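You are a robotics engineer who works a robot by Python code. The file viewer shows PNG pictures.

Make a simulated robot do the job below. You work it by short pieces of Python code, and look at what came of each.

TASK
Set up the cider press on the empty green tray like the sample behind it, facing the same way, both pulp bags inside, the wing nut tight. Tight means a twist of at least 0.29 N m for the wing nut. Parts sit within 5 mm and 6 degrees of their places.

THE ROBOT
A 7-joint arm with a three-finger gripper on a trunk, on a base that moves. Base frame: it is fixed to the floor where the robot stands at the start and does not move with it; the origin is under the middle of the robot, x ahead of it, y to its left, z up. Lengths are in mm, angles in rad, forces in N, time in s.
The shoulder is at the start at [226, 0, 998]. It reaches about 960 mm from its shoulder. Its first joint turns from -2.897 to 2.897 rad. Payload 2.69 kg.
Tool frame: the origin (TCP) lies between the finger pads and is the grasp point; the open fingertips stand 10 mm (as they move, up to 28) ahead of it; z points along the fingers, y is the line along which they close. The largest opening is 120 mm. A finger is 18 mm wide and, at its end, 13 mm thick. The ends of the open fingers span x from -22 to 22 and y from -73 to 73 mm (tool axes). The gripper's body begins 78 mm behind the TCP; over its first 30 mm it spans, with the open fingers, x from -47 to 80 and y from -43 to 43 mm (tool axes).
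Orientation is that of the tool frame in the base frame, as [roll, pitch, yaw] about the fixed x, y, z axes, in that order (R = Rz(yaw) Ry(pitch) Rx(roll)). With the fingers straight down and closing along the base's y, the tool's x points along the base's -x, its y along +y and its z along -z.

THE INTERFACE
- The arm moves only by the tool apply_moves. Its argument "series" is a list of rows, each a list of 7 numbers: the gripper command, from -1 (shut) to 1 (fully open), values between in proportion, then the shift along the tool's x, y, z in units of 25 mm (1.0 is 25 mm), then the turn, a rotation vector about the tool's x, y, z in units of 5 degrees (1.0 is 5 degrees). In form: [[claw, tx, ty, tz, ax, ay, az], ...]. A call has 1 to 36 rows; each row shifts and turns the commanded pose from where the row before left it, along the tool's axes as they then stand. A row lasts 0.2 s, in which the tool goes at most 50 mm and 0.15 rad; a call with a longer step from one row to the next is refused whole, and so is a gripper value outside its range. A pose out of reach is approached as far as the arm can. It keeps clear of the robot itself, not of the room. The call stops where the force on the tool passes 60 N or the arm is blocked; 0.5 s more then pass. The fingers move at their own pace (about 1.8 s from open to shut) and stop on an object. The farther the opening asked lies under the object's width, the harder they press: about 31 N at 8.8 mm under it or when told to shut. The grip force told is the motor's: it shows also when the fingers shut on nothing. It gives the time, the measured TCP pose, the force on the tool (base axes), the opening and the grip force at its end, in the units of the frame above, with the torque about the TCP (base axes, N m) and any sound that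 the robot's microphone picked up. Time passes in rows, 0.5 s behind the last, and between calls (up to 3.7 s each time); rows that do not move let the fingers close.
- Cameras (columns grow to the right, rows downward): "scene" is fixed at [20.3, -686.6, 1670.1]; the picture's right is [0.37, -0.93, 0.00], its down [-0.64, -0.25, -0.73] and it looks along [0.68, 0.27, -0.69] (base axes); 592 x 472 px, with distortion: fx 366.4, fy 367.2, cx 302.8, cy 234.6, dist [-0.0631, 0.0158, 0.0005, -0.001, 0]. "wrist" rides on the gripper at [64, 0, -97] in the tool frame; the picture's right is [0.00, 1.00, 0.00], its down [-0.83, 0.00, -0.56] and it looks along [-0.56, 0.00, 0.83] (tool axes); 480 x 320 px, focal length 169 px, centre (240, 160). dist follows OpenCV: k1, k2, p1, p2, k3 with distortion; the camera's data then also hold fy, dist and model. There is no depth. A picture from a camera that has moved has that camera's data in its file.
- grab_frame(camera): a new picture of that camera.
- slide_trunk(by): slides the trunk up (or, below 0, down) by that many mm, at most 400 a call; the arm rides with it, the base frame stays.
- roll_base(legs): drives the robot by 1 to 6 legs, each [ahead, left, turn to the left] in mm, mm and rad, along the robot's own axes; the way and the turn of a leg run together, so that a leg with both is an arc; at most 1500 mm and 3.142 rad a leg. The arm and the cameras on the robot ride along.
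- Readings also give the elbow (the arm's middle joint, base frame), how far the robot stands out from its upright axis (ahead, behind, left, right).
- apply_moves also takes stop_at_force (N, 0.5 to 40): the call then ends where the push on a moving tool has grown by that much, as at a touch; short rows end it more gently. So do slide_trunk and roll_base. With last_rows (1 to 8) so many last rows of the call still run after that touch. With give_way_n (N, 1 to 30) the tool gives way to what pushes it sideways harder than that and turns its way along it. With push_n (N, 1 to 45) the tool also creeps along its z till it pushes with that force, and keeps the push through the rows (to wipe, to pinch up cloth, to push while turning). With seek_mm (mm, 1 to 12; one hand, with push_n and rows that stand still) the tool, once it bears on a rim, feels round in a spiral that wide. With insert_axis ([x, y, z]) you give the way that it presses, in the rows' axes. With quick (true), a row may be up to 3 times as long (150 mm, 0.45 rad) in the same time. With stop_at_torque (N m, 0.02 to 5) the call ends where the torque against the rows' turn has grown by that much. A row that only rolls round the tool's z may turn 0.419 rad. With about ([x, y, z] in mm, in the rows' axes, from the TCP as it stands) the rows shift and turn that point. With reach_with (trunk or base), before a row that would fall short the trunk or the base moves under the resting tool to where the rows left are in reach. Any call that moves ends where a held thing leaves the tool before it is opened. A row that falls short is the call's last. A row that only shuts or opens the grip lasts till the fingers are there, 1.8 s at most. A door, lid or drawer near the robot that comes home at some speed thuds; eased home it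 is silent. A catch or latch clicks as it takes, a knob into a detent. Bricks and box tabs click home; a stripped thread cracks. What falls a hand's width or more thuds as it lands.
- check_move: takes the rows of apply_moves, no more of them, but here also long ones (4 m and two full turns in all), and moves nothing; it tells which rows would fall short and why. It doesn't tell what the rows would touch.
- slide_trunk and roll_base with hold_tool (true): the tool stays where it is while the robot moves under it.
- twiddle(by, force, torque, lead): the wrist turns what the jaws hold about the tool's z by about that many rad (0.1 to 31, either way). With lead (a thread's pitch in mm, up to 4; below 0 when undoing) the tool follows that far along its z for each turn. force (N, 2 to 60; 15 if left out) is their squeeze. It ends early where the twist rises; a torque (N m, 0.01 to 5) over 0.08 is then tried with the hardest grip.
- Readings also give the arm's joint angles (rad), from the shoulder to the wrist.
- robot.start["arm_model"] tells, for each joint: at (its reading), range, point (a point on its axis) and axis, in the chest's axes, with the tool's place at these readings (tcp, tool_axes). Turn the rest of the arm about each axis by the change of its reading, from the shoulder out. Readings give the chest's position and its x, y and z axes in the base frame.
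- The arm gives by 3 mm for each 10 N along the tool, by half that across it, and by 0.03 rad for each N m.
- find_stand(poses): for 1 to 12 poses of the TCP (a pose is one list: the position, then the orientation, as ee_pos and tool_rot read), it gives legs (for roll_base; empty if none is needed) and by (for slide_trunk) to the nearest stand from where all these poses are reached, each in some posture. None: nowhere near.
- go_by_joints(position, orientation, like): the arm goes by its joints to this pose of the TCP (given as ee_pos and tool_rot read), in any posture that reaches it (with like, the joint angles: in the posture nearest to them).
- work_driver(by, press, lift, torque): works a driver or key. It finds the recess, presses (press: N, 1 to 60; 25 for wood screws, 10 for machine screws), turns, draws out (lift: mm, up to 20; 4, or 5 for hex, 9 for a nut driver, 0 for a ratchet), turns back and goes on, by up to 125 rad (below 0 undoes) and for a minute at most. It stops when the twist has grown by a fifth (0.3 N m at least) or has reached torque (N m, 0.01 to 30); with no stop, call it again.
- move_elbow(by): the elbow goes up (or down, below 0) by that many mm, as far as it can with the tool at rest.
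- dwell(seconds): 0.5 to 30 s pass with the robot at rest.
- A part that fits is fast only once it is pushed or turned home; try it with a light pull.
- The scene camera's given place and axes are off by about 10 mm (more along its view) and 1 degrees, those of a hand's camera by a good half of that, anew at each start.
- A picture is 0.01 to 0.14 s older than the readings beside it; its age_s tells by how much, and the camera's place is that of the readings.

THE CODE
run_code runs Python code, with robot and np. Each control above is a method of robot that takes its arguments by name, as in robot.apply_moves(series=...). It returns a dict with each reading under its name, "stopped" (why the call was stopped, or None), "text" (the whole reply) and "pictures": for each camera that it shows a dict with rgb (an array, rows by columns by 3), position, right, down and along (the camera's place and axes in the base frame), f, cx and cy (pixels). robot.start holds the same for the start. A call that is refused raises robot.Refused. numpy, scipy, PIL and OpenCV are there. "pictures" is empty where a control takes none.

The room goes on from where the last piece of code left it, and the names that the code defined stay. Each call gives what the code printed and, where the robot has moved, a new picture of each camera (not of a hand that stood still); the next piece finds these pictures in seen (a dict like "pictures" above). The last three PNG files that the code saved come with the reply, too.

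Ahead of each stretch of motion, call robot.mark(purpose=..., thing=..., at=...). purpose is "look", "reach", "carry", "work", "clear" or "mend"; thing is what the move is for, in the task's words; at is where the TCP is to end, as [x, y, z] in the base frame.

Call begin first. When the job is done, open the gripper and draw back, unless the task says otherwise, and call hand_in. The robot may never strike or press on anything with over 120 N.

Request:
begin()

```text
The code runs in /workdir/runs/start0.
time: 0.0
ee_pos: [549.8, 169.6, 1122.9]
tool_rot: [3.141, -0.001, 3.14]
contact_force: [-0.2, 0.3, -0.8]
moment: [0.01, 0.02, 0.02]
grip_width: 120.0
grip_force: 0.1
joint angles: [0.578, 2.056, -0.934, 1.766, -0.904, 2.011, -1.635]
elbow: [499.9, -147.4, 1187.5]
trunk travel left (down, up): [-575.0, 38.0]
robot x, y, heading: [-1.2, 3.0, 0.001]
stands out: [598.0, 306.0, 306.0, 306.0]
chest position: [126.4, 0.1, 997.3]
chest axes: [[1.0, 0.0, 0.0], [0.0, 1.0, 0.0], [0.0, 0.0, 1.0]]
at 0 s; pictures: scene, wrist
```

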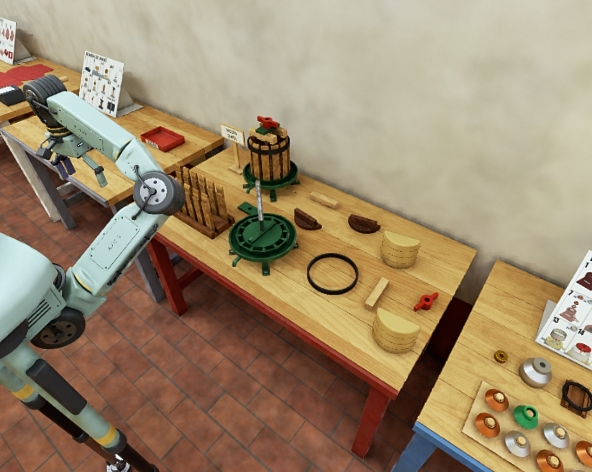

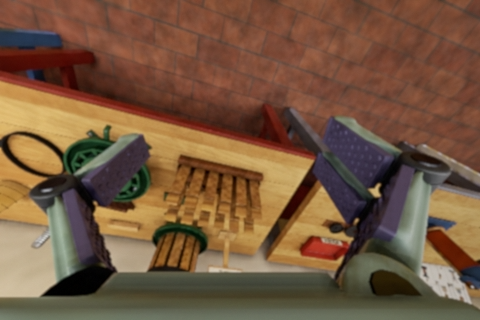

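```python
import numpy as np, cv2
from PIL import Image
np.set_printoptions(precision=3, suppress=True, linewidth=150)
s=robot.start
for k,v in s.items():
    if k!='pictures': print(k,':',v)
for c,p in s['pictures'].items():
    print(c,{k:v for k,v in p.items() if k!='rgb'})
def up(img,box,z,name,interp=cv2.INTER_CUBIC):
    x0,y0,x1,y1=box
    im=cv2.resize(img[y0:y1,x0:x1],None,fx=z,fy=z,interpolation=interp)
    Image.fromarray(im).save(name)
sc=s['pictures']['scene']['rgb']
up(sc,(160,100,330,290),6,'a.png')
up(sc,(280,180,470,370),6,'b.png')
up(s['pictures']['wrist']['rgb'],(0,80,320,300),4,'c.png')
```

```text
stopped : None
text : time: 0.0
ee_pos: [549.8, 169.6, 1122.9]
tool_rot: [3.141, -0.001, 3.14]
contact_force: [-0.2, 0.3, -0.8]
moment: [0.01, 0.02, 0.02]
grip_width: 120.0
grip_force: 0.1
joint angles: [0.578, 2.056, -0.934, 1.766, -0.904, 2.011, -1.635]
elbow: [499.9, -147.4, 1187.5]
trunk travel left (down, up): [-575.0, 38.0]
robot x, y, heading: [-1.2, 3.0, 0.001]
stands out: [598.0, 306.0, 306.0, 306.0]
chest position: [126.4, 0.1, 997.3]
chest axes: [[1.0, 0.0, 0.0], [0.0, 1.0, 0.0], [0.0, 0.0, 1.0]]
time : 0.0
ee_pos : [549.8, 169.6, 1122.9]
tool_rot : [3.141, -0.001, 3.14]
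contact_force : [-0.2, 0.3, -0.8]
moment : [0.01, 0.02, 0.02]
grip_width : 120.0
grip_force : 0.1
joint angles : [0.578, 2.056, -0.934, 1.766, -0.904, 2.011, -1.635]
elbow : [499.9, -147.4, 1187.5]
trunk travel left (down, up) : [-575.0, 38.0]
robot x, y, heading : [-1.2, 3.0, 0.001]
stands out : [598.0, 306.0, 306.0, 306.0]
chest position : [126.4, 0.1, 997.3]
chest axes : [[1.0, 0.0, 0.0], [0.0, 1.0, 0.0], [0.0, 0.0, 1.0]]
arm_model : {'at': [0.57701, 2.05617, -0.93358, 1.7654, -0.90426, 2.00992, -1.63537], 'range': [[-2.86234, 2.86234], [-1.15192, 2.16421], [-2.56563, 2.56563], [0.03491, 2.56563], [-2.86234, 2.86234], [-2.00713, 2.00713], [-3.00197, 3.00197]], 'point': [[100.0, 0.0, 100.0], [100.0, 0.0, 0.0], [180.1, -52.1, 50.4], [374.1, -144.6, 186.5], [407.9, -51.7, 255.3], [422.3, 169.3, 359.7], [422.3, 169.4, 289.7]], 'axis': [[0.0, 0.0, -1.0], [-0.5456, -0.8381, 0.0], [0.7413, -0.4825, 0.4665], [-0.6389, -0.2941, 0.7109], [0.0586, 0.9028, 0.4261], [-0.9979, 0.0649, -0.0003], [0.0004, 0.001, -1.0]], 'slides': [False, False, False, False, False, False, False], 'tcp': [422.4, 169.6, 124.3], 'tool_axes': [[-1.0, 0.0004, -0.0004], [0.0004, 1.0, 0.001], [0.0004, 0.001, -1.0]]}
scene {'position': array([  20.3, -686.6, 1670.1]), 'right': array([ 0.369, -0.929,  0.   ]), 'down': array([-0.638, -0.253, -0.727]), 'along': array([ 0.676,  0.268, -0.686]), 'f': 366.4, 'cx': 302.8, 'cy': 234.6, 'fy': 367.2, 'dist': array([-0.063,  0.016,  0.001, -0.001,  0.   ]), 'model': 'radial', 'age_s': 0.022}
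wrist {'position': array([ 484.1,  169.1, 1218.5]), 'right': array([-0.004,  1.   ,  0.002]), 'down': array([0.831, 0.002, 0.556]), 'along': array([ 0.556,  0.004, -0.831]), 'f': 169.2, 'cx': 240.0, 'cy': 160.0, 'age_s': 0.028}
at 0 s; pictures: a.png, b.png, c.png
```

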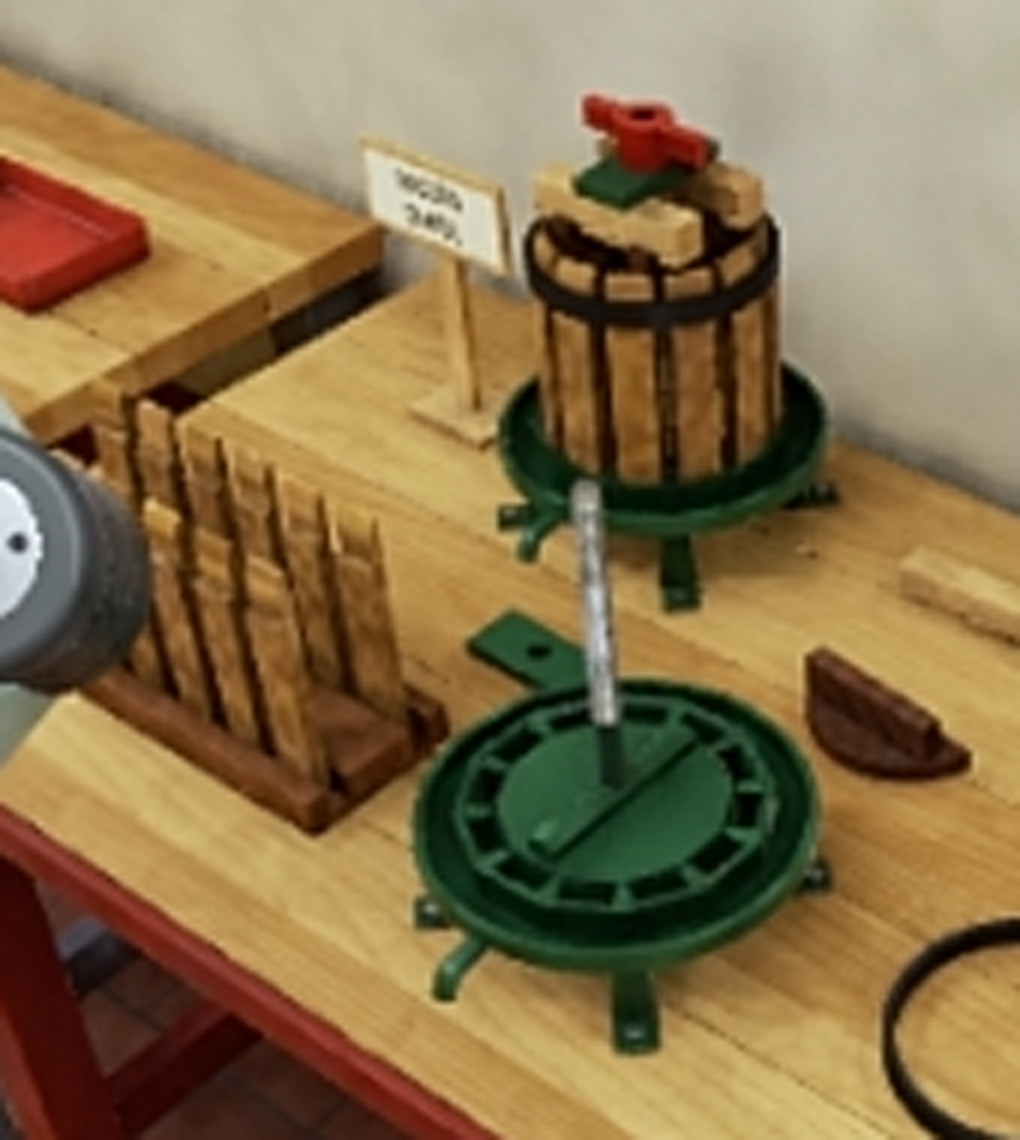

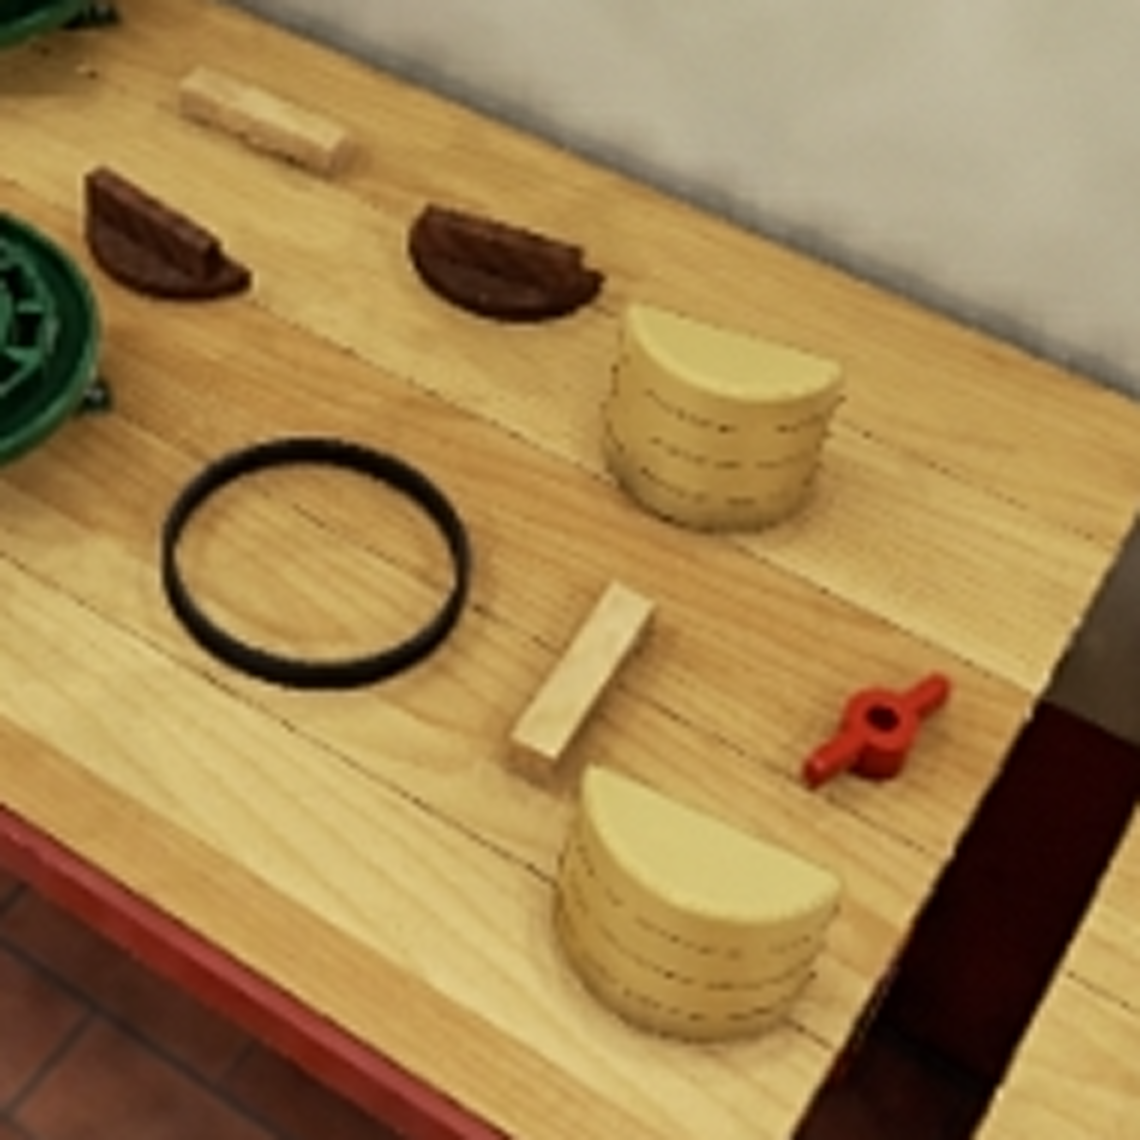

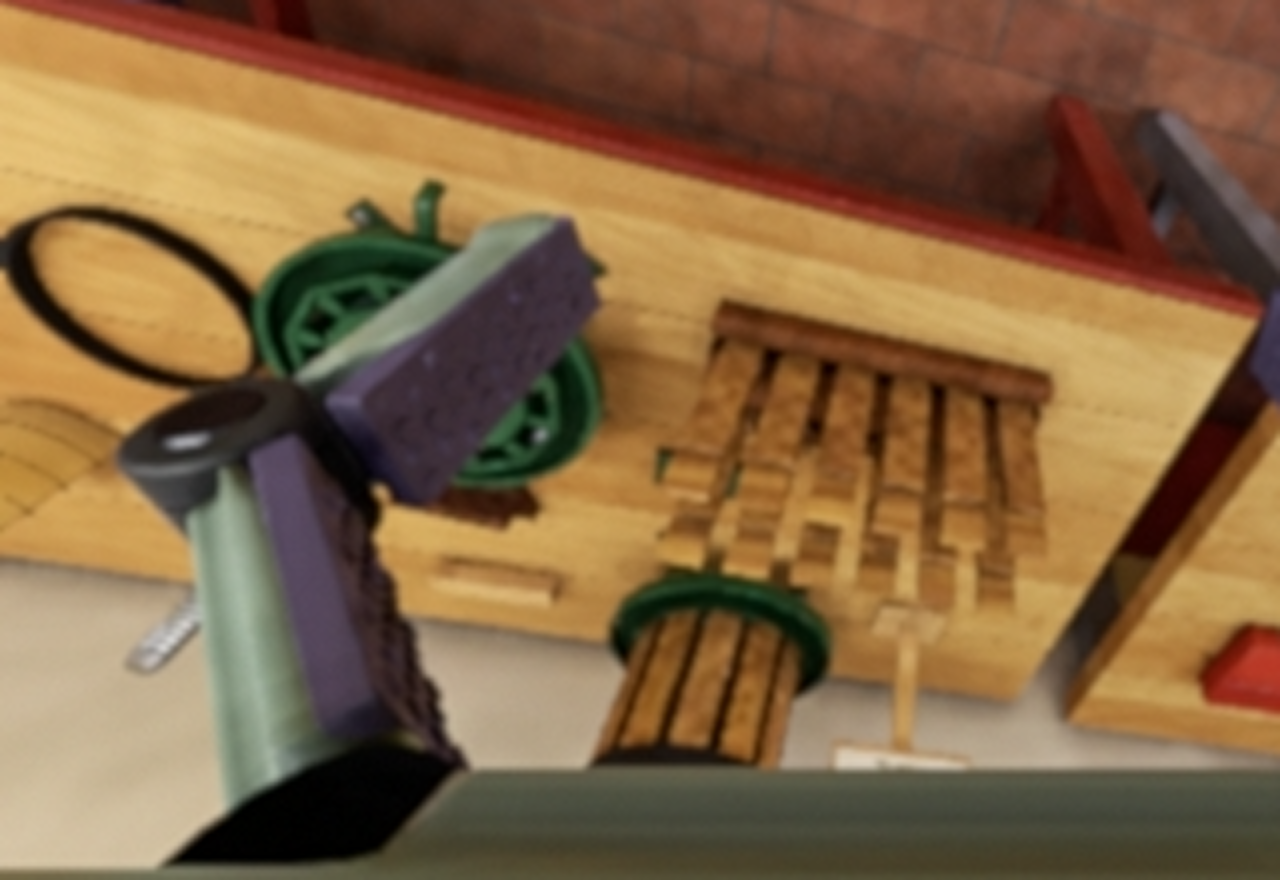

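```python
from scipy.spatial.transform import Rotation as Rot
from scipy.optimize import least_squares
def cam_R(p):
    R=np.array([p['right'],p['down'],p['along']],float)
    u,_,vt=np.linalg.svd(R); return u@vt
def Kd(p):
    K=np.array([[p['f'],0,p['cx']],[0,p.get('fy',p['f']),p['cy']],[0,0,1.]])
    d=np.array(p.get('dist',np.zeros(5)),float)
    return K,d
def ray(p,uv):
    K,d=Kd(p)
    n=cv2.undistortPoints(np.array(uv,float).reshape(-1,1,2),K,d).reshape(2)
    v=cam_R(p).T@np.array([n[0],n[1],1]); return np.array(p['position'],float),v/np.linalg.norm(v)
def onz(p,uv,z):
    o,v=ray(p,uv); return o+v*(z-o[2])/v[2]
def proj(p,X):
    X=np.atleast_2d(np.array(X,float)); K,d=Kd(p)
    c=(X-np.array(p['position']))@cam_R(p).T
    x=c[:,0]/c[:,2]; y=c[:,1]/c[:,2]; r2=x*x+y*y
    k=1+d[0]*r2+d[1]*r2*r2+d[4]*r2**3
    xd=x*k+2*d[2]*x*y+d[3]*(r2+2*x*x); yd=y*k+d[2]*(r2+2*y*y)+2*d[3]*x*y
    return np.stack([K[0,0]*xd+K[0,2],K[1,1]*yd+K[1,2]],1)
def tri(obs):
    A=np.zeros((3,3));b=np.zeros(3);rs=[]
    for p,uv in obs:
        o,v=ray(p,uv);M=np.eye(3)-np.outer(v,v);A+=M;b+=M@o;rs.append((o,M))
    X=np.linalg.solve(A,b)
    return X,[round(float(np.linalg.norm(M@(X-o))),1) for o,M in rs]
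S0=s['pictures']['scene'];W0=s['pictures']['wrist']
def A(x,y): return (160+(x+.5)/6-.5,100+(y+.5)/6-.5)
def B(x,y): return (280+(x+.5)/6-.5,180+(y+.5)/6-.5)
def C(x,y): return ((x+.5)/4-.5,80+(y+.5)/4-.5)
print('spindle top',tri([(S0,A(585,485)),(W0,C(138,662))]))
print('hoop c',tri([(S0,B(316,562)),(W0,C(135,297))]))
print('spout',tri([(S0,A(445,992)),(W0,C(432,188))]))
print('foot',tri([(S0,A(636,1033)),(W0,C(360,213))]))
print('rack corner',tri([(S0,A(315,830)),(W0,C(720,303))]))
print('block',tri([(S0,B(265,108)),(W0,C(497,585))]))
print('table back left',tri([(S0,A(450,262)),(W0,C(1015,700))]))
up(sc,(200,105,320,215),9,'a.png',cv2.INTER_LANCZOS4)
up(sc,(140,130,500,410),3,'b.png',cv2.INTER_LANCZOS4)
```

```text
spindle top (array([ 806.442, -228.244, 1038.809]), [2.3, 2.3])
hoop c (array([ 774.153, -488.33 ,  761.277]), [5.0, 5.0])
spout (array([ 668.319, -188.363,  789.362]), [4.0, 4.0])
foot (array([ 704.836, -280.933,  754.155]), [5.6, 5.6])
rack corner (array([784.214, -27.879, 749.668]), [3.5, 3.5])
block (array([1136.818, -333.66 ,  766.914]), [3.3, 3.3])
table back left (array([1437.161,  247.709,  735.277]), [2.1, 2.1])
at 0 s; pictures: a.png, b.png
```

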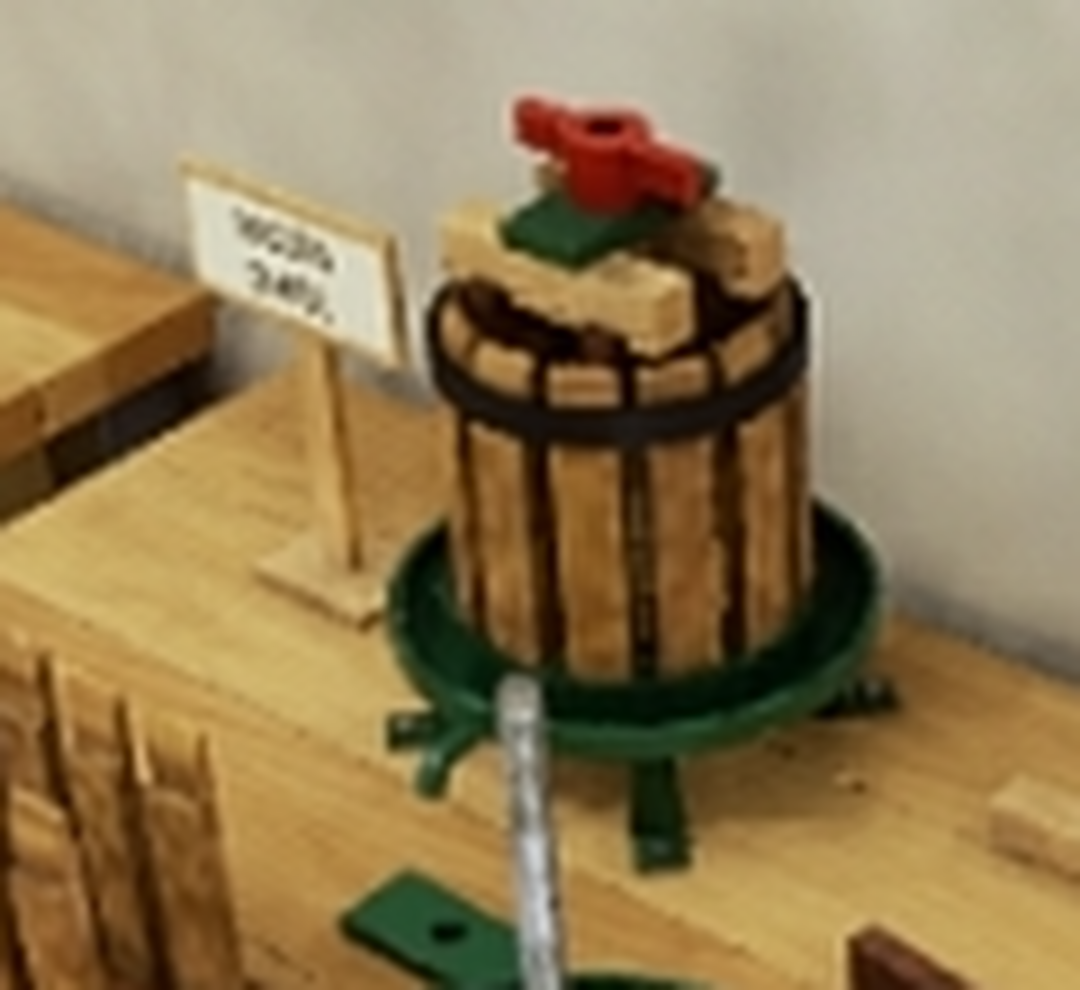

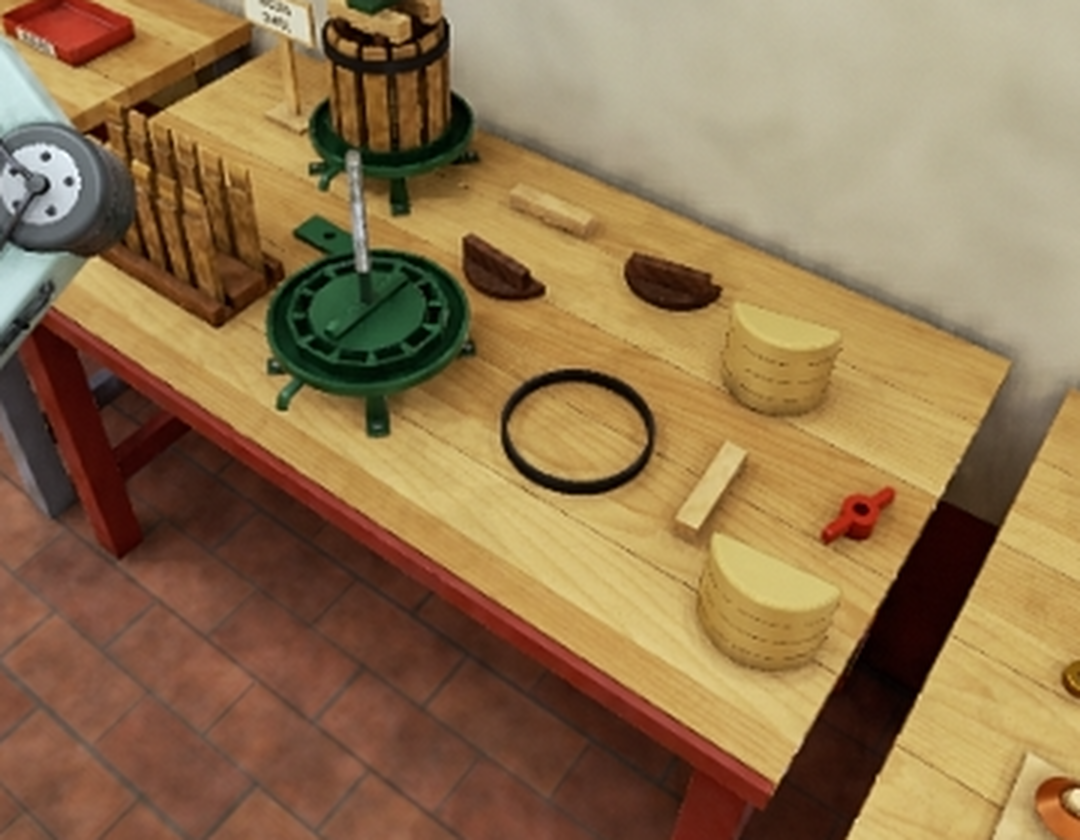

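```python
def grab(cam,n=1):
    ps=[robot.grab_frame(camera=cam) for i in range(n)]
    ps=[q['pictures'][cam] if 'pictures' in q else q for q in ps]
    p=dict(ps[-1]); p['rgb']=np.clip(np.mean([q['rgb'].astype(float) for q in ps],0)+.5,0,255).astype(np.uint8)
    return p
import time
t=time.time()
r=robot.grab_frame(camera='scene'); print(time.time()-t, r.keys(), r['text'])
S1=grab('scene',6); W1=grab('wrist',4)
def topview(p,z,xr,yr,res,name=None,grid=50):
    # image up = +x, left = +y
    xs=np.arange(xr[1],xr[0],-res); ys=np.arange(yr[1],yr[0],-res)
    X,Y=np.meshgrid(xs,ys,indexing='ij')
    uv=proj(p,np.stack([X.ravel(),Y.ravel(),np.full(X.size,z)],1)).astype(np.float32)
    im=cv2.remap(p['rgb'],uv[:,0].reshape(X.shape),uv[:,1].reshape(X.shape),cv2.INTER_CUBIC)
    if grid:
        for x in np.arange(np.ceil(xr[0]/grid)*grid,xr[1],grid):
            r_=int(round((xr[1]-x)/res)); cv2.line(im,(0,r_),(8,r_),(0,255,255),1); cv2.putText(im,str(int(x)),(10,r_+4),0,0.4,(0,255,255),1)
            for y in np.arange(np.ceil(yr[0]/grid)*grid,yr[1],grid):
                c_=int(round((yr[1]-y)/res)); cv2.drawMarker(im,(c_,r_),(0,255,255),cv2.MARKER_CROSS,5,1)
        for y in np.arange(np.ceil(yr[0]/grid)*grid,yr[1],grid):
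            c_=int(round((yr[1]-y)/res)); cv2.putText(im,str(int(y)),(c_-14,12),0,0.4,(0,255,255),1)
    if name: Image.fromarray(im).save(name)
    return im
topview(S1,750,(450,1500),(-1000,400),1.1,'a.png',100)
up(S1['rgb'],(235,108,305,205),12,'b.png',cv2.INTER_LANCZOS4)
up(S1['rgb'],(170,160,305,280),9,'c.png',cv2.INTER_LANCZOS4)
```

```text
0.7749342918395996 dict_keys(['stopped', 'text', 'taken', 'pictures']) taken
at 0 s; pictures: a.png, b.png, c.png
```

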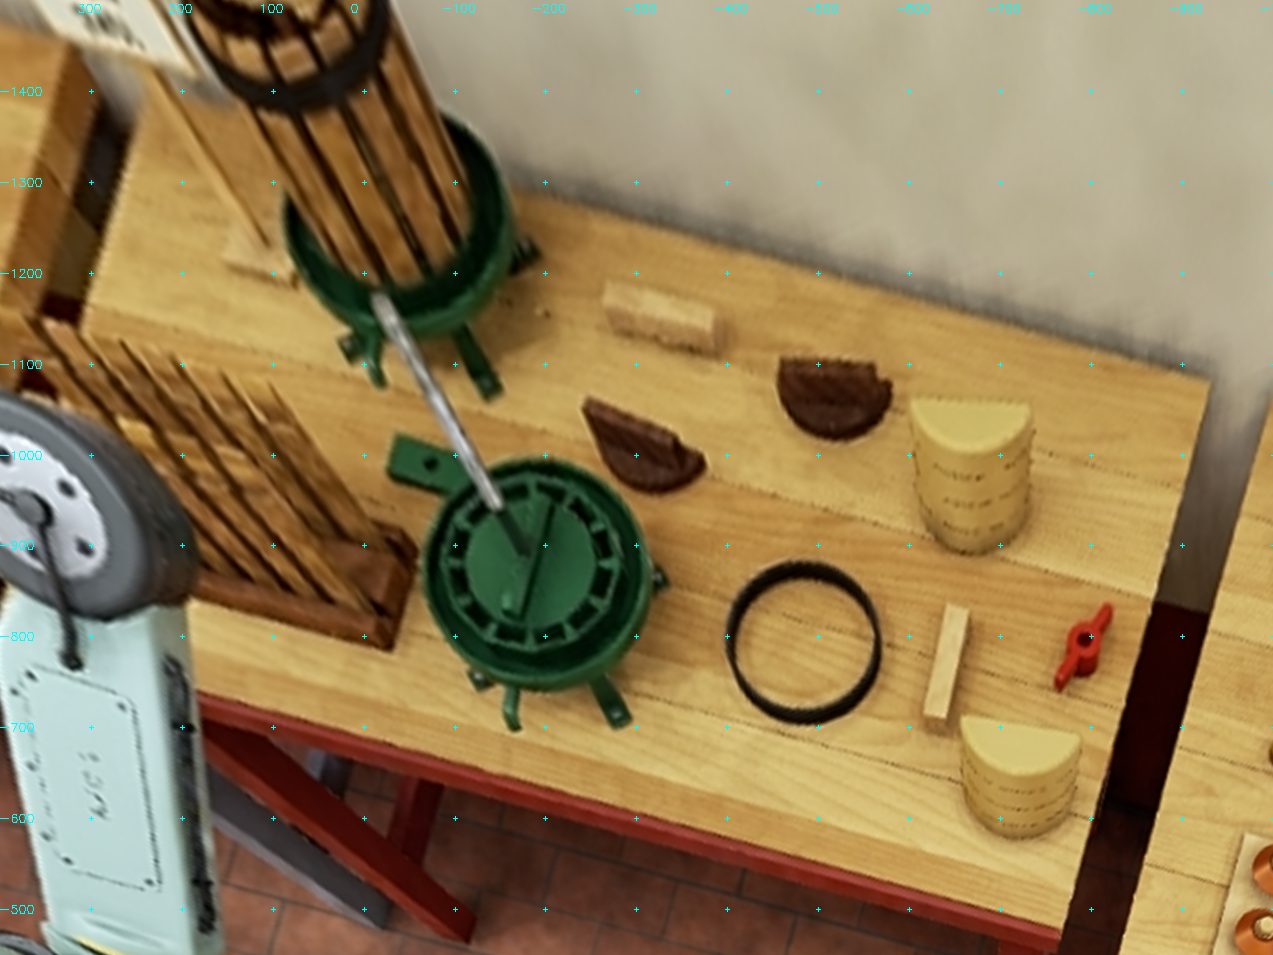

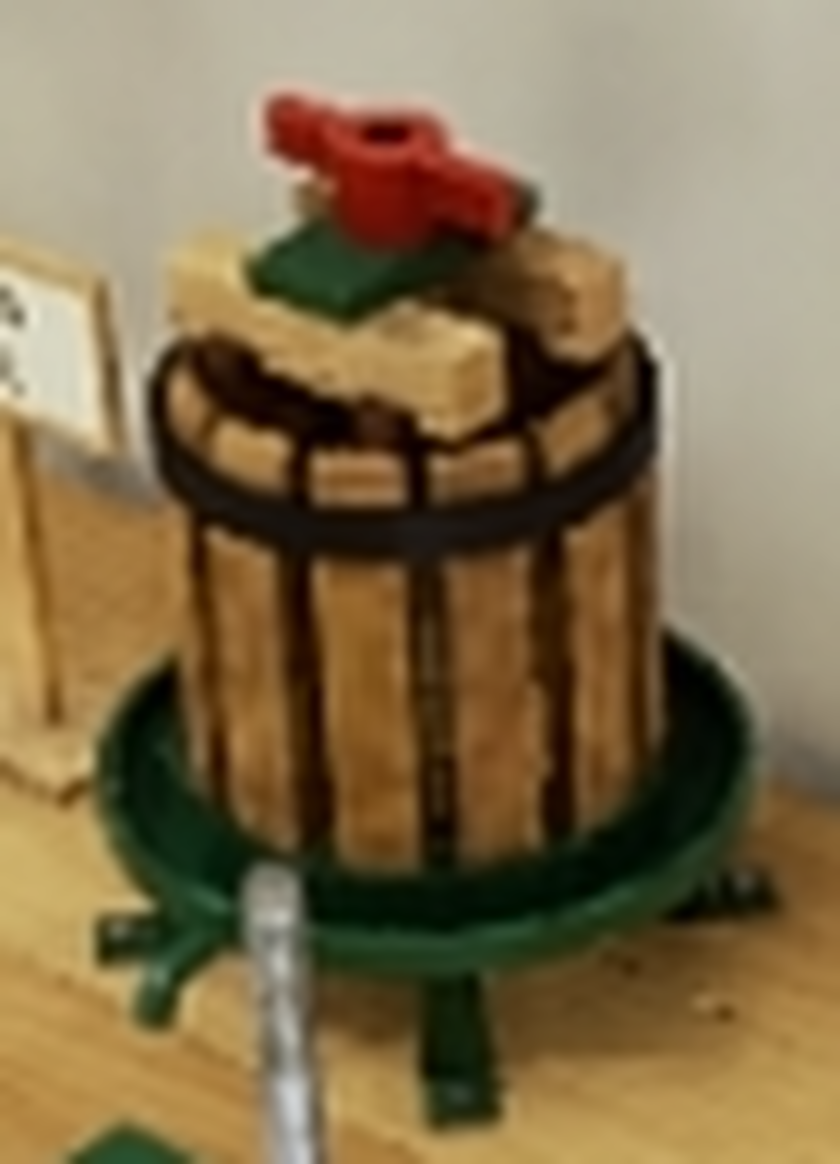

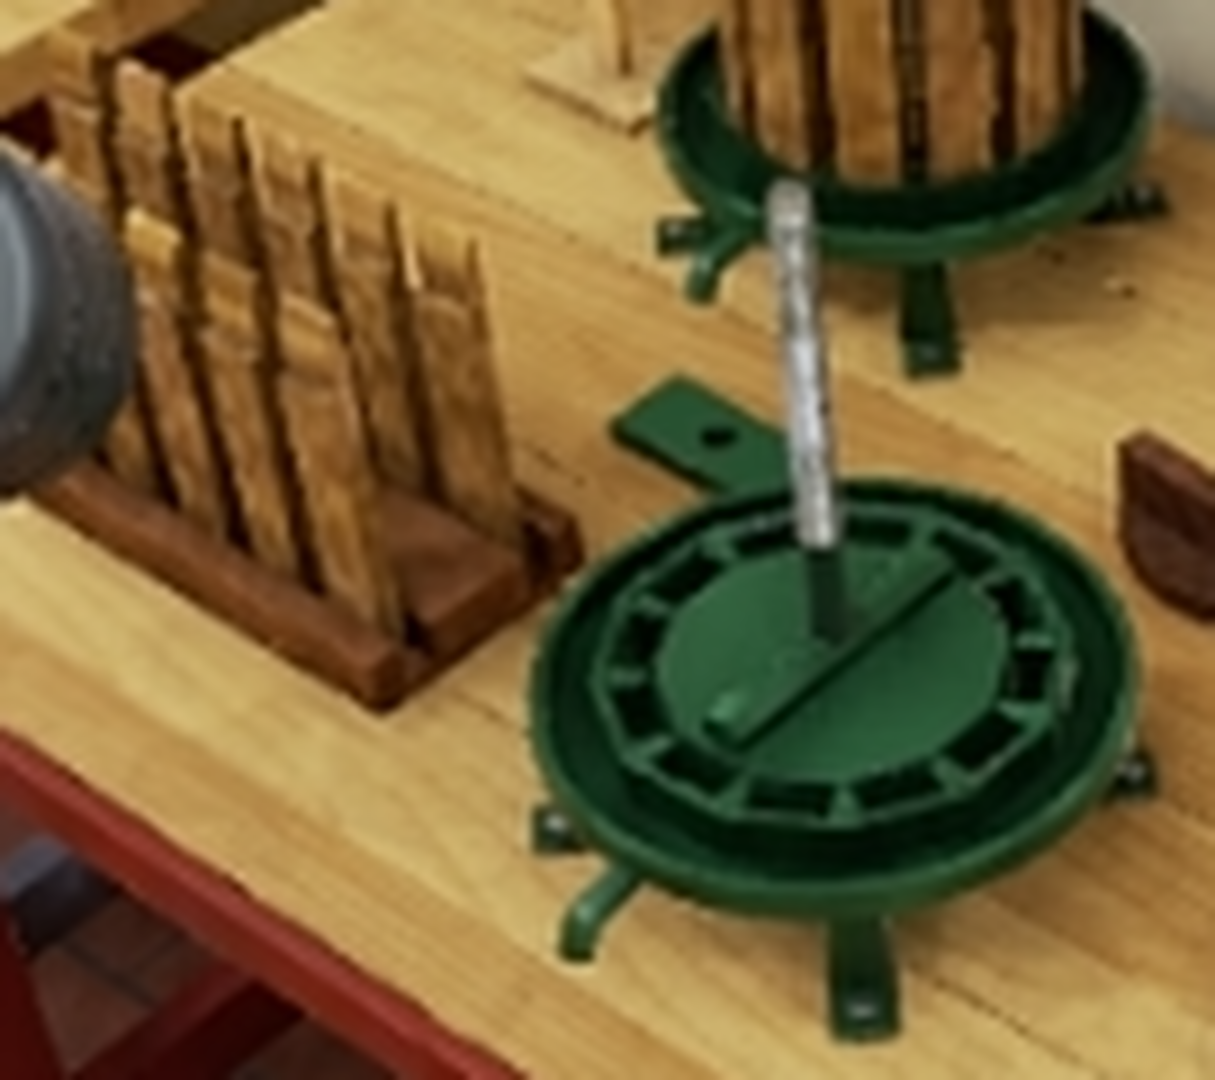

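```python
am=s['arm_model']
q0=np.array(am['at']);QR=np.array(am['range']);PT=np.array(am['point']);AX=np.array(am['axis']);AX/=np.linalg.norm(AX,axis=1)[:,None]
TCP0=np.array(am['tcp']);TA0=np.array(am['tool_axes']).T
def fk(q):
    R=np.eye(3);t=np.zeros(3);pts=[];axs=[]
    for i in range(7):
        pts.append(R@PT[i]+t);axs.append(R@AX[i])
        Ri=Rot.from_rotvec(AX[i]*(q[i]-q0[i])).as_matrix()
        t=t+R@(PT[i]-Ri@PT[i]);R=R@Ri
    return R@TCP0+t,R@TA0,np.array(pts),np.array(axs)
print(fk(np.zeros(7)))
TH=np.radians(-15.2)
U=np.array([np.cos(TH),np.sin(TH),0]);V=np.array([-np.sin(TH),np.cos(TH),0]);Z=np.array([0,0,1.])
def uv(X): X=np.array(X,float); return np.array([X[:2]@U[:2],X[:2]@V[:2]])
for n,pix in [('front1',(170,243)),('front2',(398,390)),('back1',(330,191)),('back2',(476,249.5))]:
    X=onz(S1,pix,750);print(n,X,uv(X))
for n,pix in [('f1',C(0,3)),('f2',C(1258,315)),('b1',C(0,555)),('b2',C(1015,700))]:
    X=onz(W1,pix,750);print(n,X,uv(X))
def down(yaw):  # tool x heading = yaw
    return np.array([[np.cos(yaw),np.sin(yaw),0],[np.sin(yaw),-np.cos(yaw),0],[0,0,-1.]])
def rpy(R): return list(Rot.from_matrix(R).as_euler('xyz'))
P=[[806,-228,1120],[740,-210,960],[880,-250,1000],[1137,-334,770],[1060,-520,790],[930,-670,870],[780,-790,780],[620,-720,870],[900,200,980],[990,-75,760]]
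print(robot.find_stand(poses=[p+rpy(down(np.pi+TH)) for p in P]))
```

```text
(array([  99.879,    0.109, -955.377]), array([[-1.,  0., -0.],
       [ 0.,  1.,  0.],
       [ 0.,  0., -1.]]), array([[ 100.   ,    0.   ,  100.   ],
       [ 100.   ,    0.   ,    0.   ],
       [ 100.   ,    0.038, -108.03 ],
       [ 135.23 ,    0.019, -359.971],
       [  99.963,    0.03 , -475.135],
       [  99.875,    0.092, -719.977],
       [  99.846,    0.066, -789.977]]), array([[ 0.,  0., -1.],
       [-0., -1.,  0.],
       [-0.,  0., -1.],
       [-0., -1.,  0.],
       [-0.,  0., -1.],
       [-0., -1., -0.],
       [-0.,  0., -1.]]))
front1 [709.444 100.573 750.   ] [658.256 283.064]
front2 [ 480.127 -765.898  750.   ] [ 664.14 -613.22]
back1 [1215.257 -335.295  750.   ] [1260.654   -4.938]
back2 [1082.16  -928.675  750.   ] [1287.791 -612.456]
f1 [ 556.947 -437.553  750.   ] [ 652.184 -276.221]
f2 [790.459 416.635 750.   ] [653.569 609.31 ]
b1 [1103.372 -865.089  750.   ] [1291.589 -545.533]
b2 [1403.675  244.554  750.   ] [1290.45   604.027]
{'stopped': None, 'text': 'legs: [[300.0, -300.0, 0.0]]\nby: 0.0', 'legs': [[300.0, -300.0, 0.0]], 'by': 0.0, 'pictures': {}}
at 0 s; pictures: scene, wrist
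```

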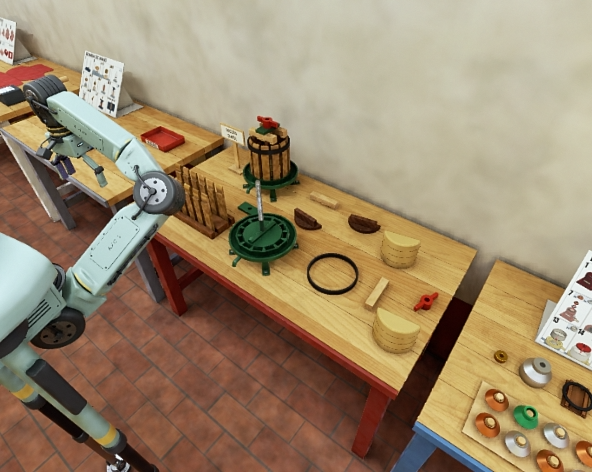

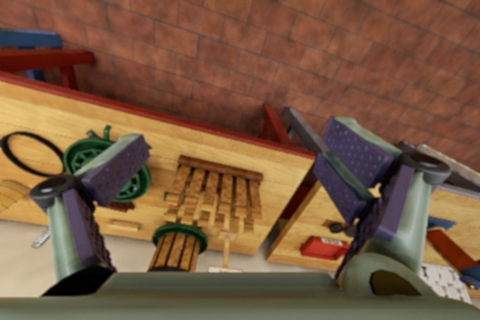

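```python
VIEWS=[('W1',W1,s)]
robot.mark(purpose='reach',thing='staves in the rack',at=[826,-162,1123])
r=robot.roll_base(legs=[[273,-149,-0.266]])
print(r['text'])
W2=grab('wrist',4);S2=grab('scene',4)
VIEWS.append(('W2',W2,r))
up(W2['rgb'],(0,0,480,320),3,'a.png')
```

```text
time: 2.4
ee_pos: [826.3, -171.2, 1121.6]
tool_rot: [3.14, 0.001, 2.864]
contact_force: [0.2, -0.9, -0.5]
moment: [0.02, 0.0, -0.01]
grip_width: 120.0
grip_force: 0.1
joint angles: [0.578, 2.056, -0.934, 1.766, -0.904, 2.011, -1.635]
elbow: [695.5, -458.2, 1186.5]
trunk travel left (down, up): [-575.0, 38.0]
robot x, y, heading: [249.9, -188.0, -0.278]
stands out: [598.0, 306.0, 306.0, 306.0]
chest position: [374.1, -219.0, 997.6]
chest axes: [[0.9621, -0.2727, -0.0002], [0.2727, 0.9621, 0.0], [0.0002, 0.0, 1.0]]
at 2 s; pictures: scene, wrist, a.png
```

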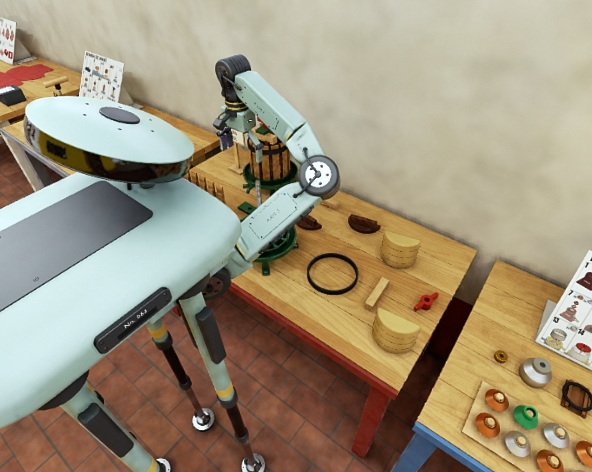

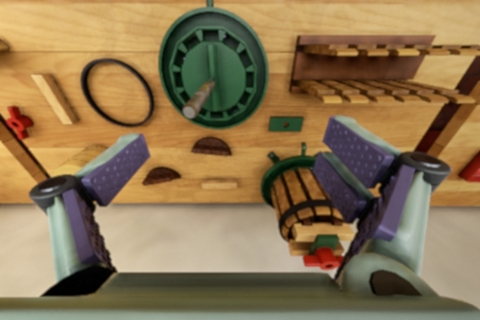

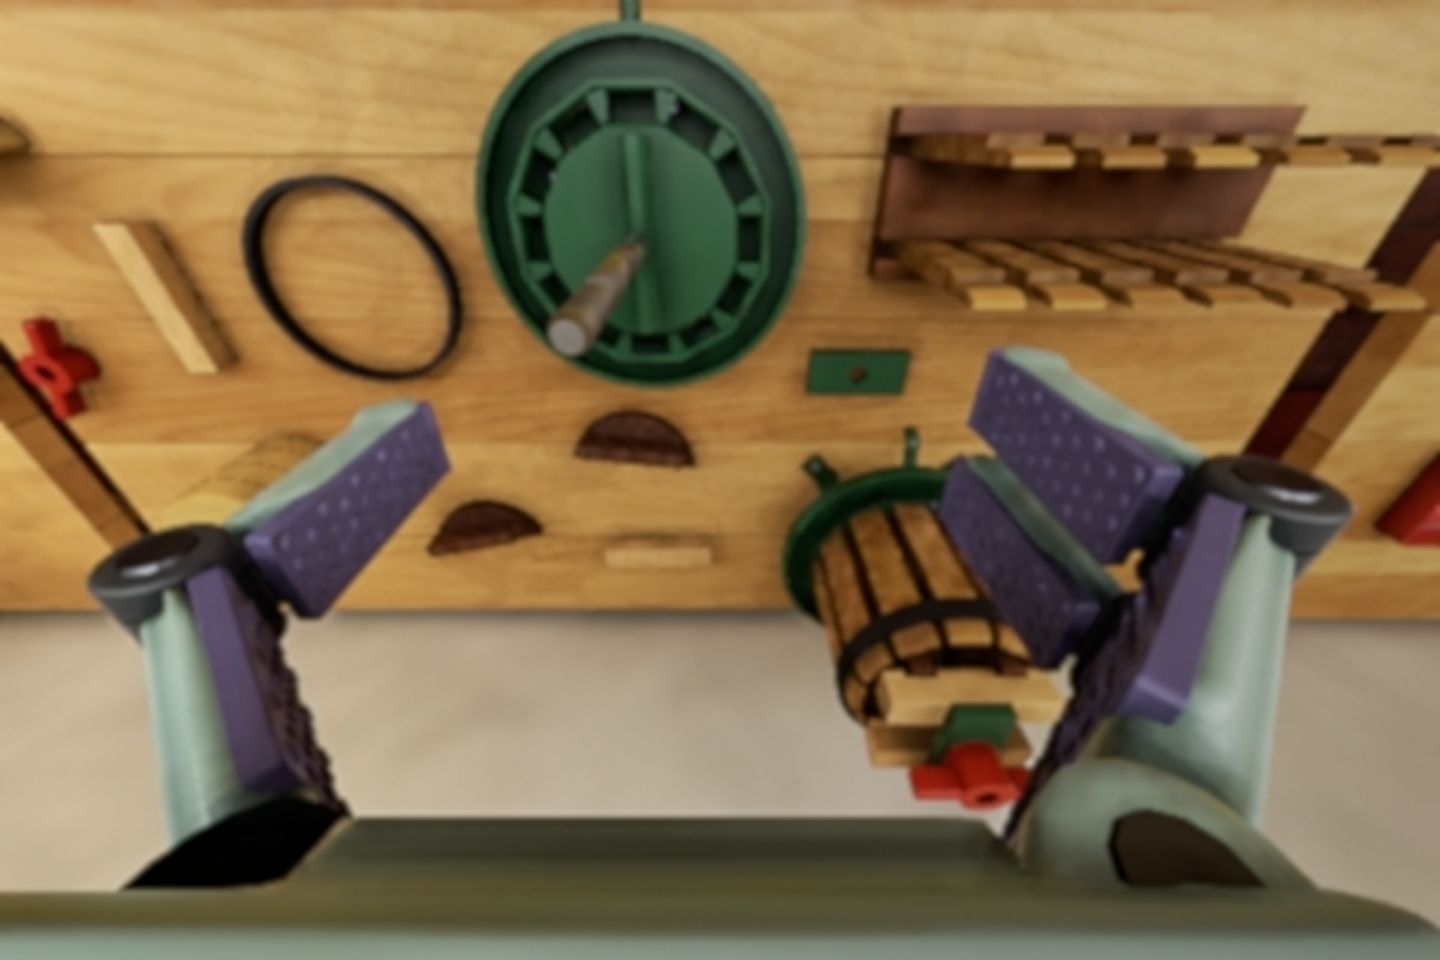

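```python
print({k:v for k,v in W2.items() if k!='rgb'})
W2=grab('wrist',12)
def sharp(img,a=1.0,sg=1.0):
    f=img.astype(np.float32); b=cv2.GaussianBlur(f,(0,0),sg)
    return np.clip(f+a*(f-b),0,255).astype(np.uint8)
def zoom(p,box,z,name,pts=None,lines=None,gam=1.0,sh=0.8,grid=10):
    x0,y0,x1,y1=box
    img=p['rgb']
    if sh: img=sharp(img,sh)
    im=cv2.resize(img[y0:y1,x0:x1],None,fx=z,fy=z,interpolation=cv2.INTER_CUBIC)
    if gam!=1: im=(255*(im/255.)**gam).astype(np.uint8)
    im=np.ascontiguousarray(im)
    f=lambda q:((np.array(q)-[x0,y0]+.5)*z-.5)
    if grid:
        for x in range(int(np.ceil(x0/grid)*grid),x1,grid):
            c=int(round(f((x,0))[0])); cv2.line(im,(c,0),(c,6),(0,255,255),1); cv2.putText(im,str(x),(c-12,18),0,0.4,(0,255,255),1)
        for y in range(int(np.ceil(y0/grid)*grid),y1,grid):
            c=int(round(f((0,y))[1])); cv2.line(im,(0,c),(6,c),(0,255,255),1); cv2.putText(im,str(y),(8,c+4),0,0.4,(0,255,255),1)
    if pts is not None:
        for q in proj(p,pts):
            c=f(q); cv2.drawMarker(im,(int(round(c[0])),int(round(c[1]))),(255,0,255),cv2.MARKER_CROSS,9,1)
    if lines is not None:
        for L in lines:
            c=(f(proj(p,L))*16).round().astype(np.int32); cv2.polylines(im,[c],False,(0,255,255),1,cv2.LINE_AA,4)
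    if name: Image.fromarray(im).save(name)
    return im
zoom(W2,(150,0,280,135),8,'a.png',gam=0.7)
zoom(W2,(280,20,480,140),7,'b.png',gam=0.8)
zoom(W2,(250,135,370,280),8,'c.png',gam=0.7)
```

```text
{'position': array([ 764.8, -153.7, 1218.7]), 'right': array([ 0.269,  0.963, -0.   ]), 'down': array([ 0.801, -0.223,  0.556]), 'along': array([ 0.535, -0.149, -0.831]), 'f': 169.2, 'cx': 240.0, 'cy': 160.0, 'age_s': 0.033}
at 2 s; pictures: a.png, b.png, c.png
```

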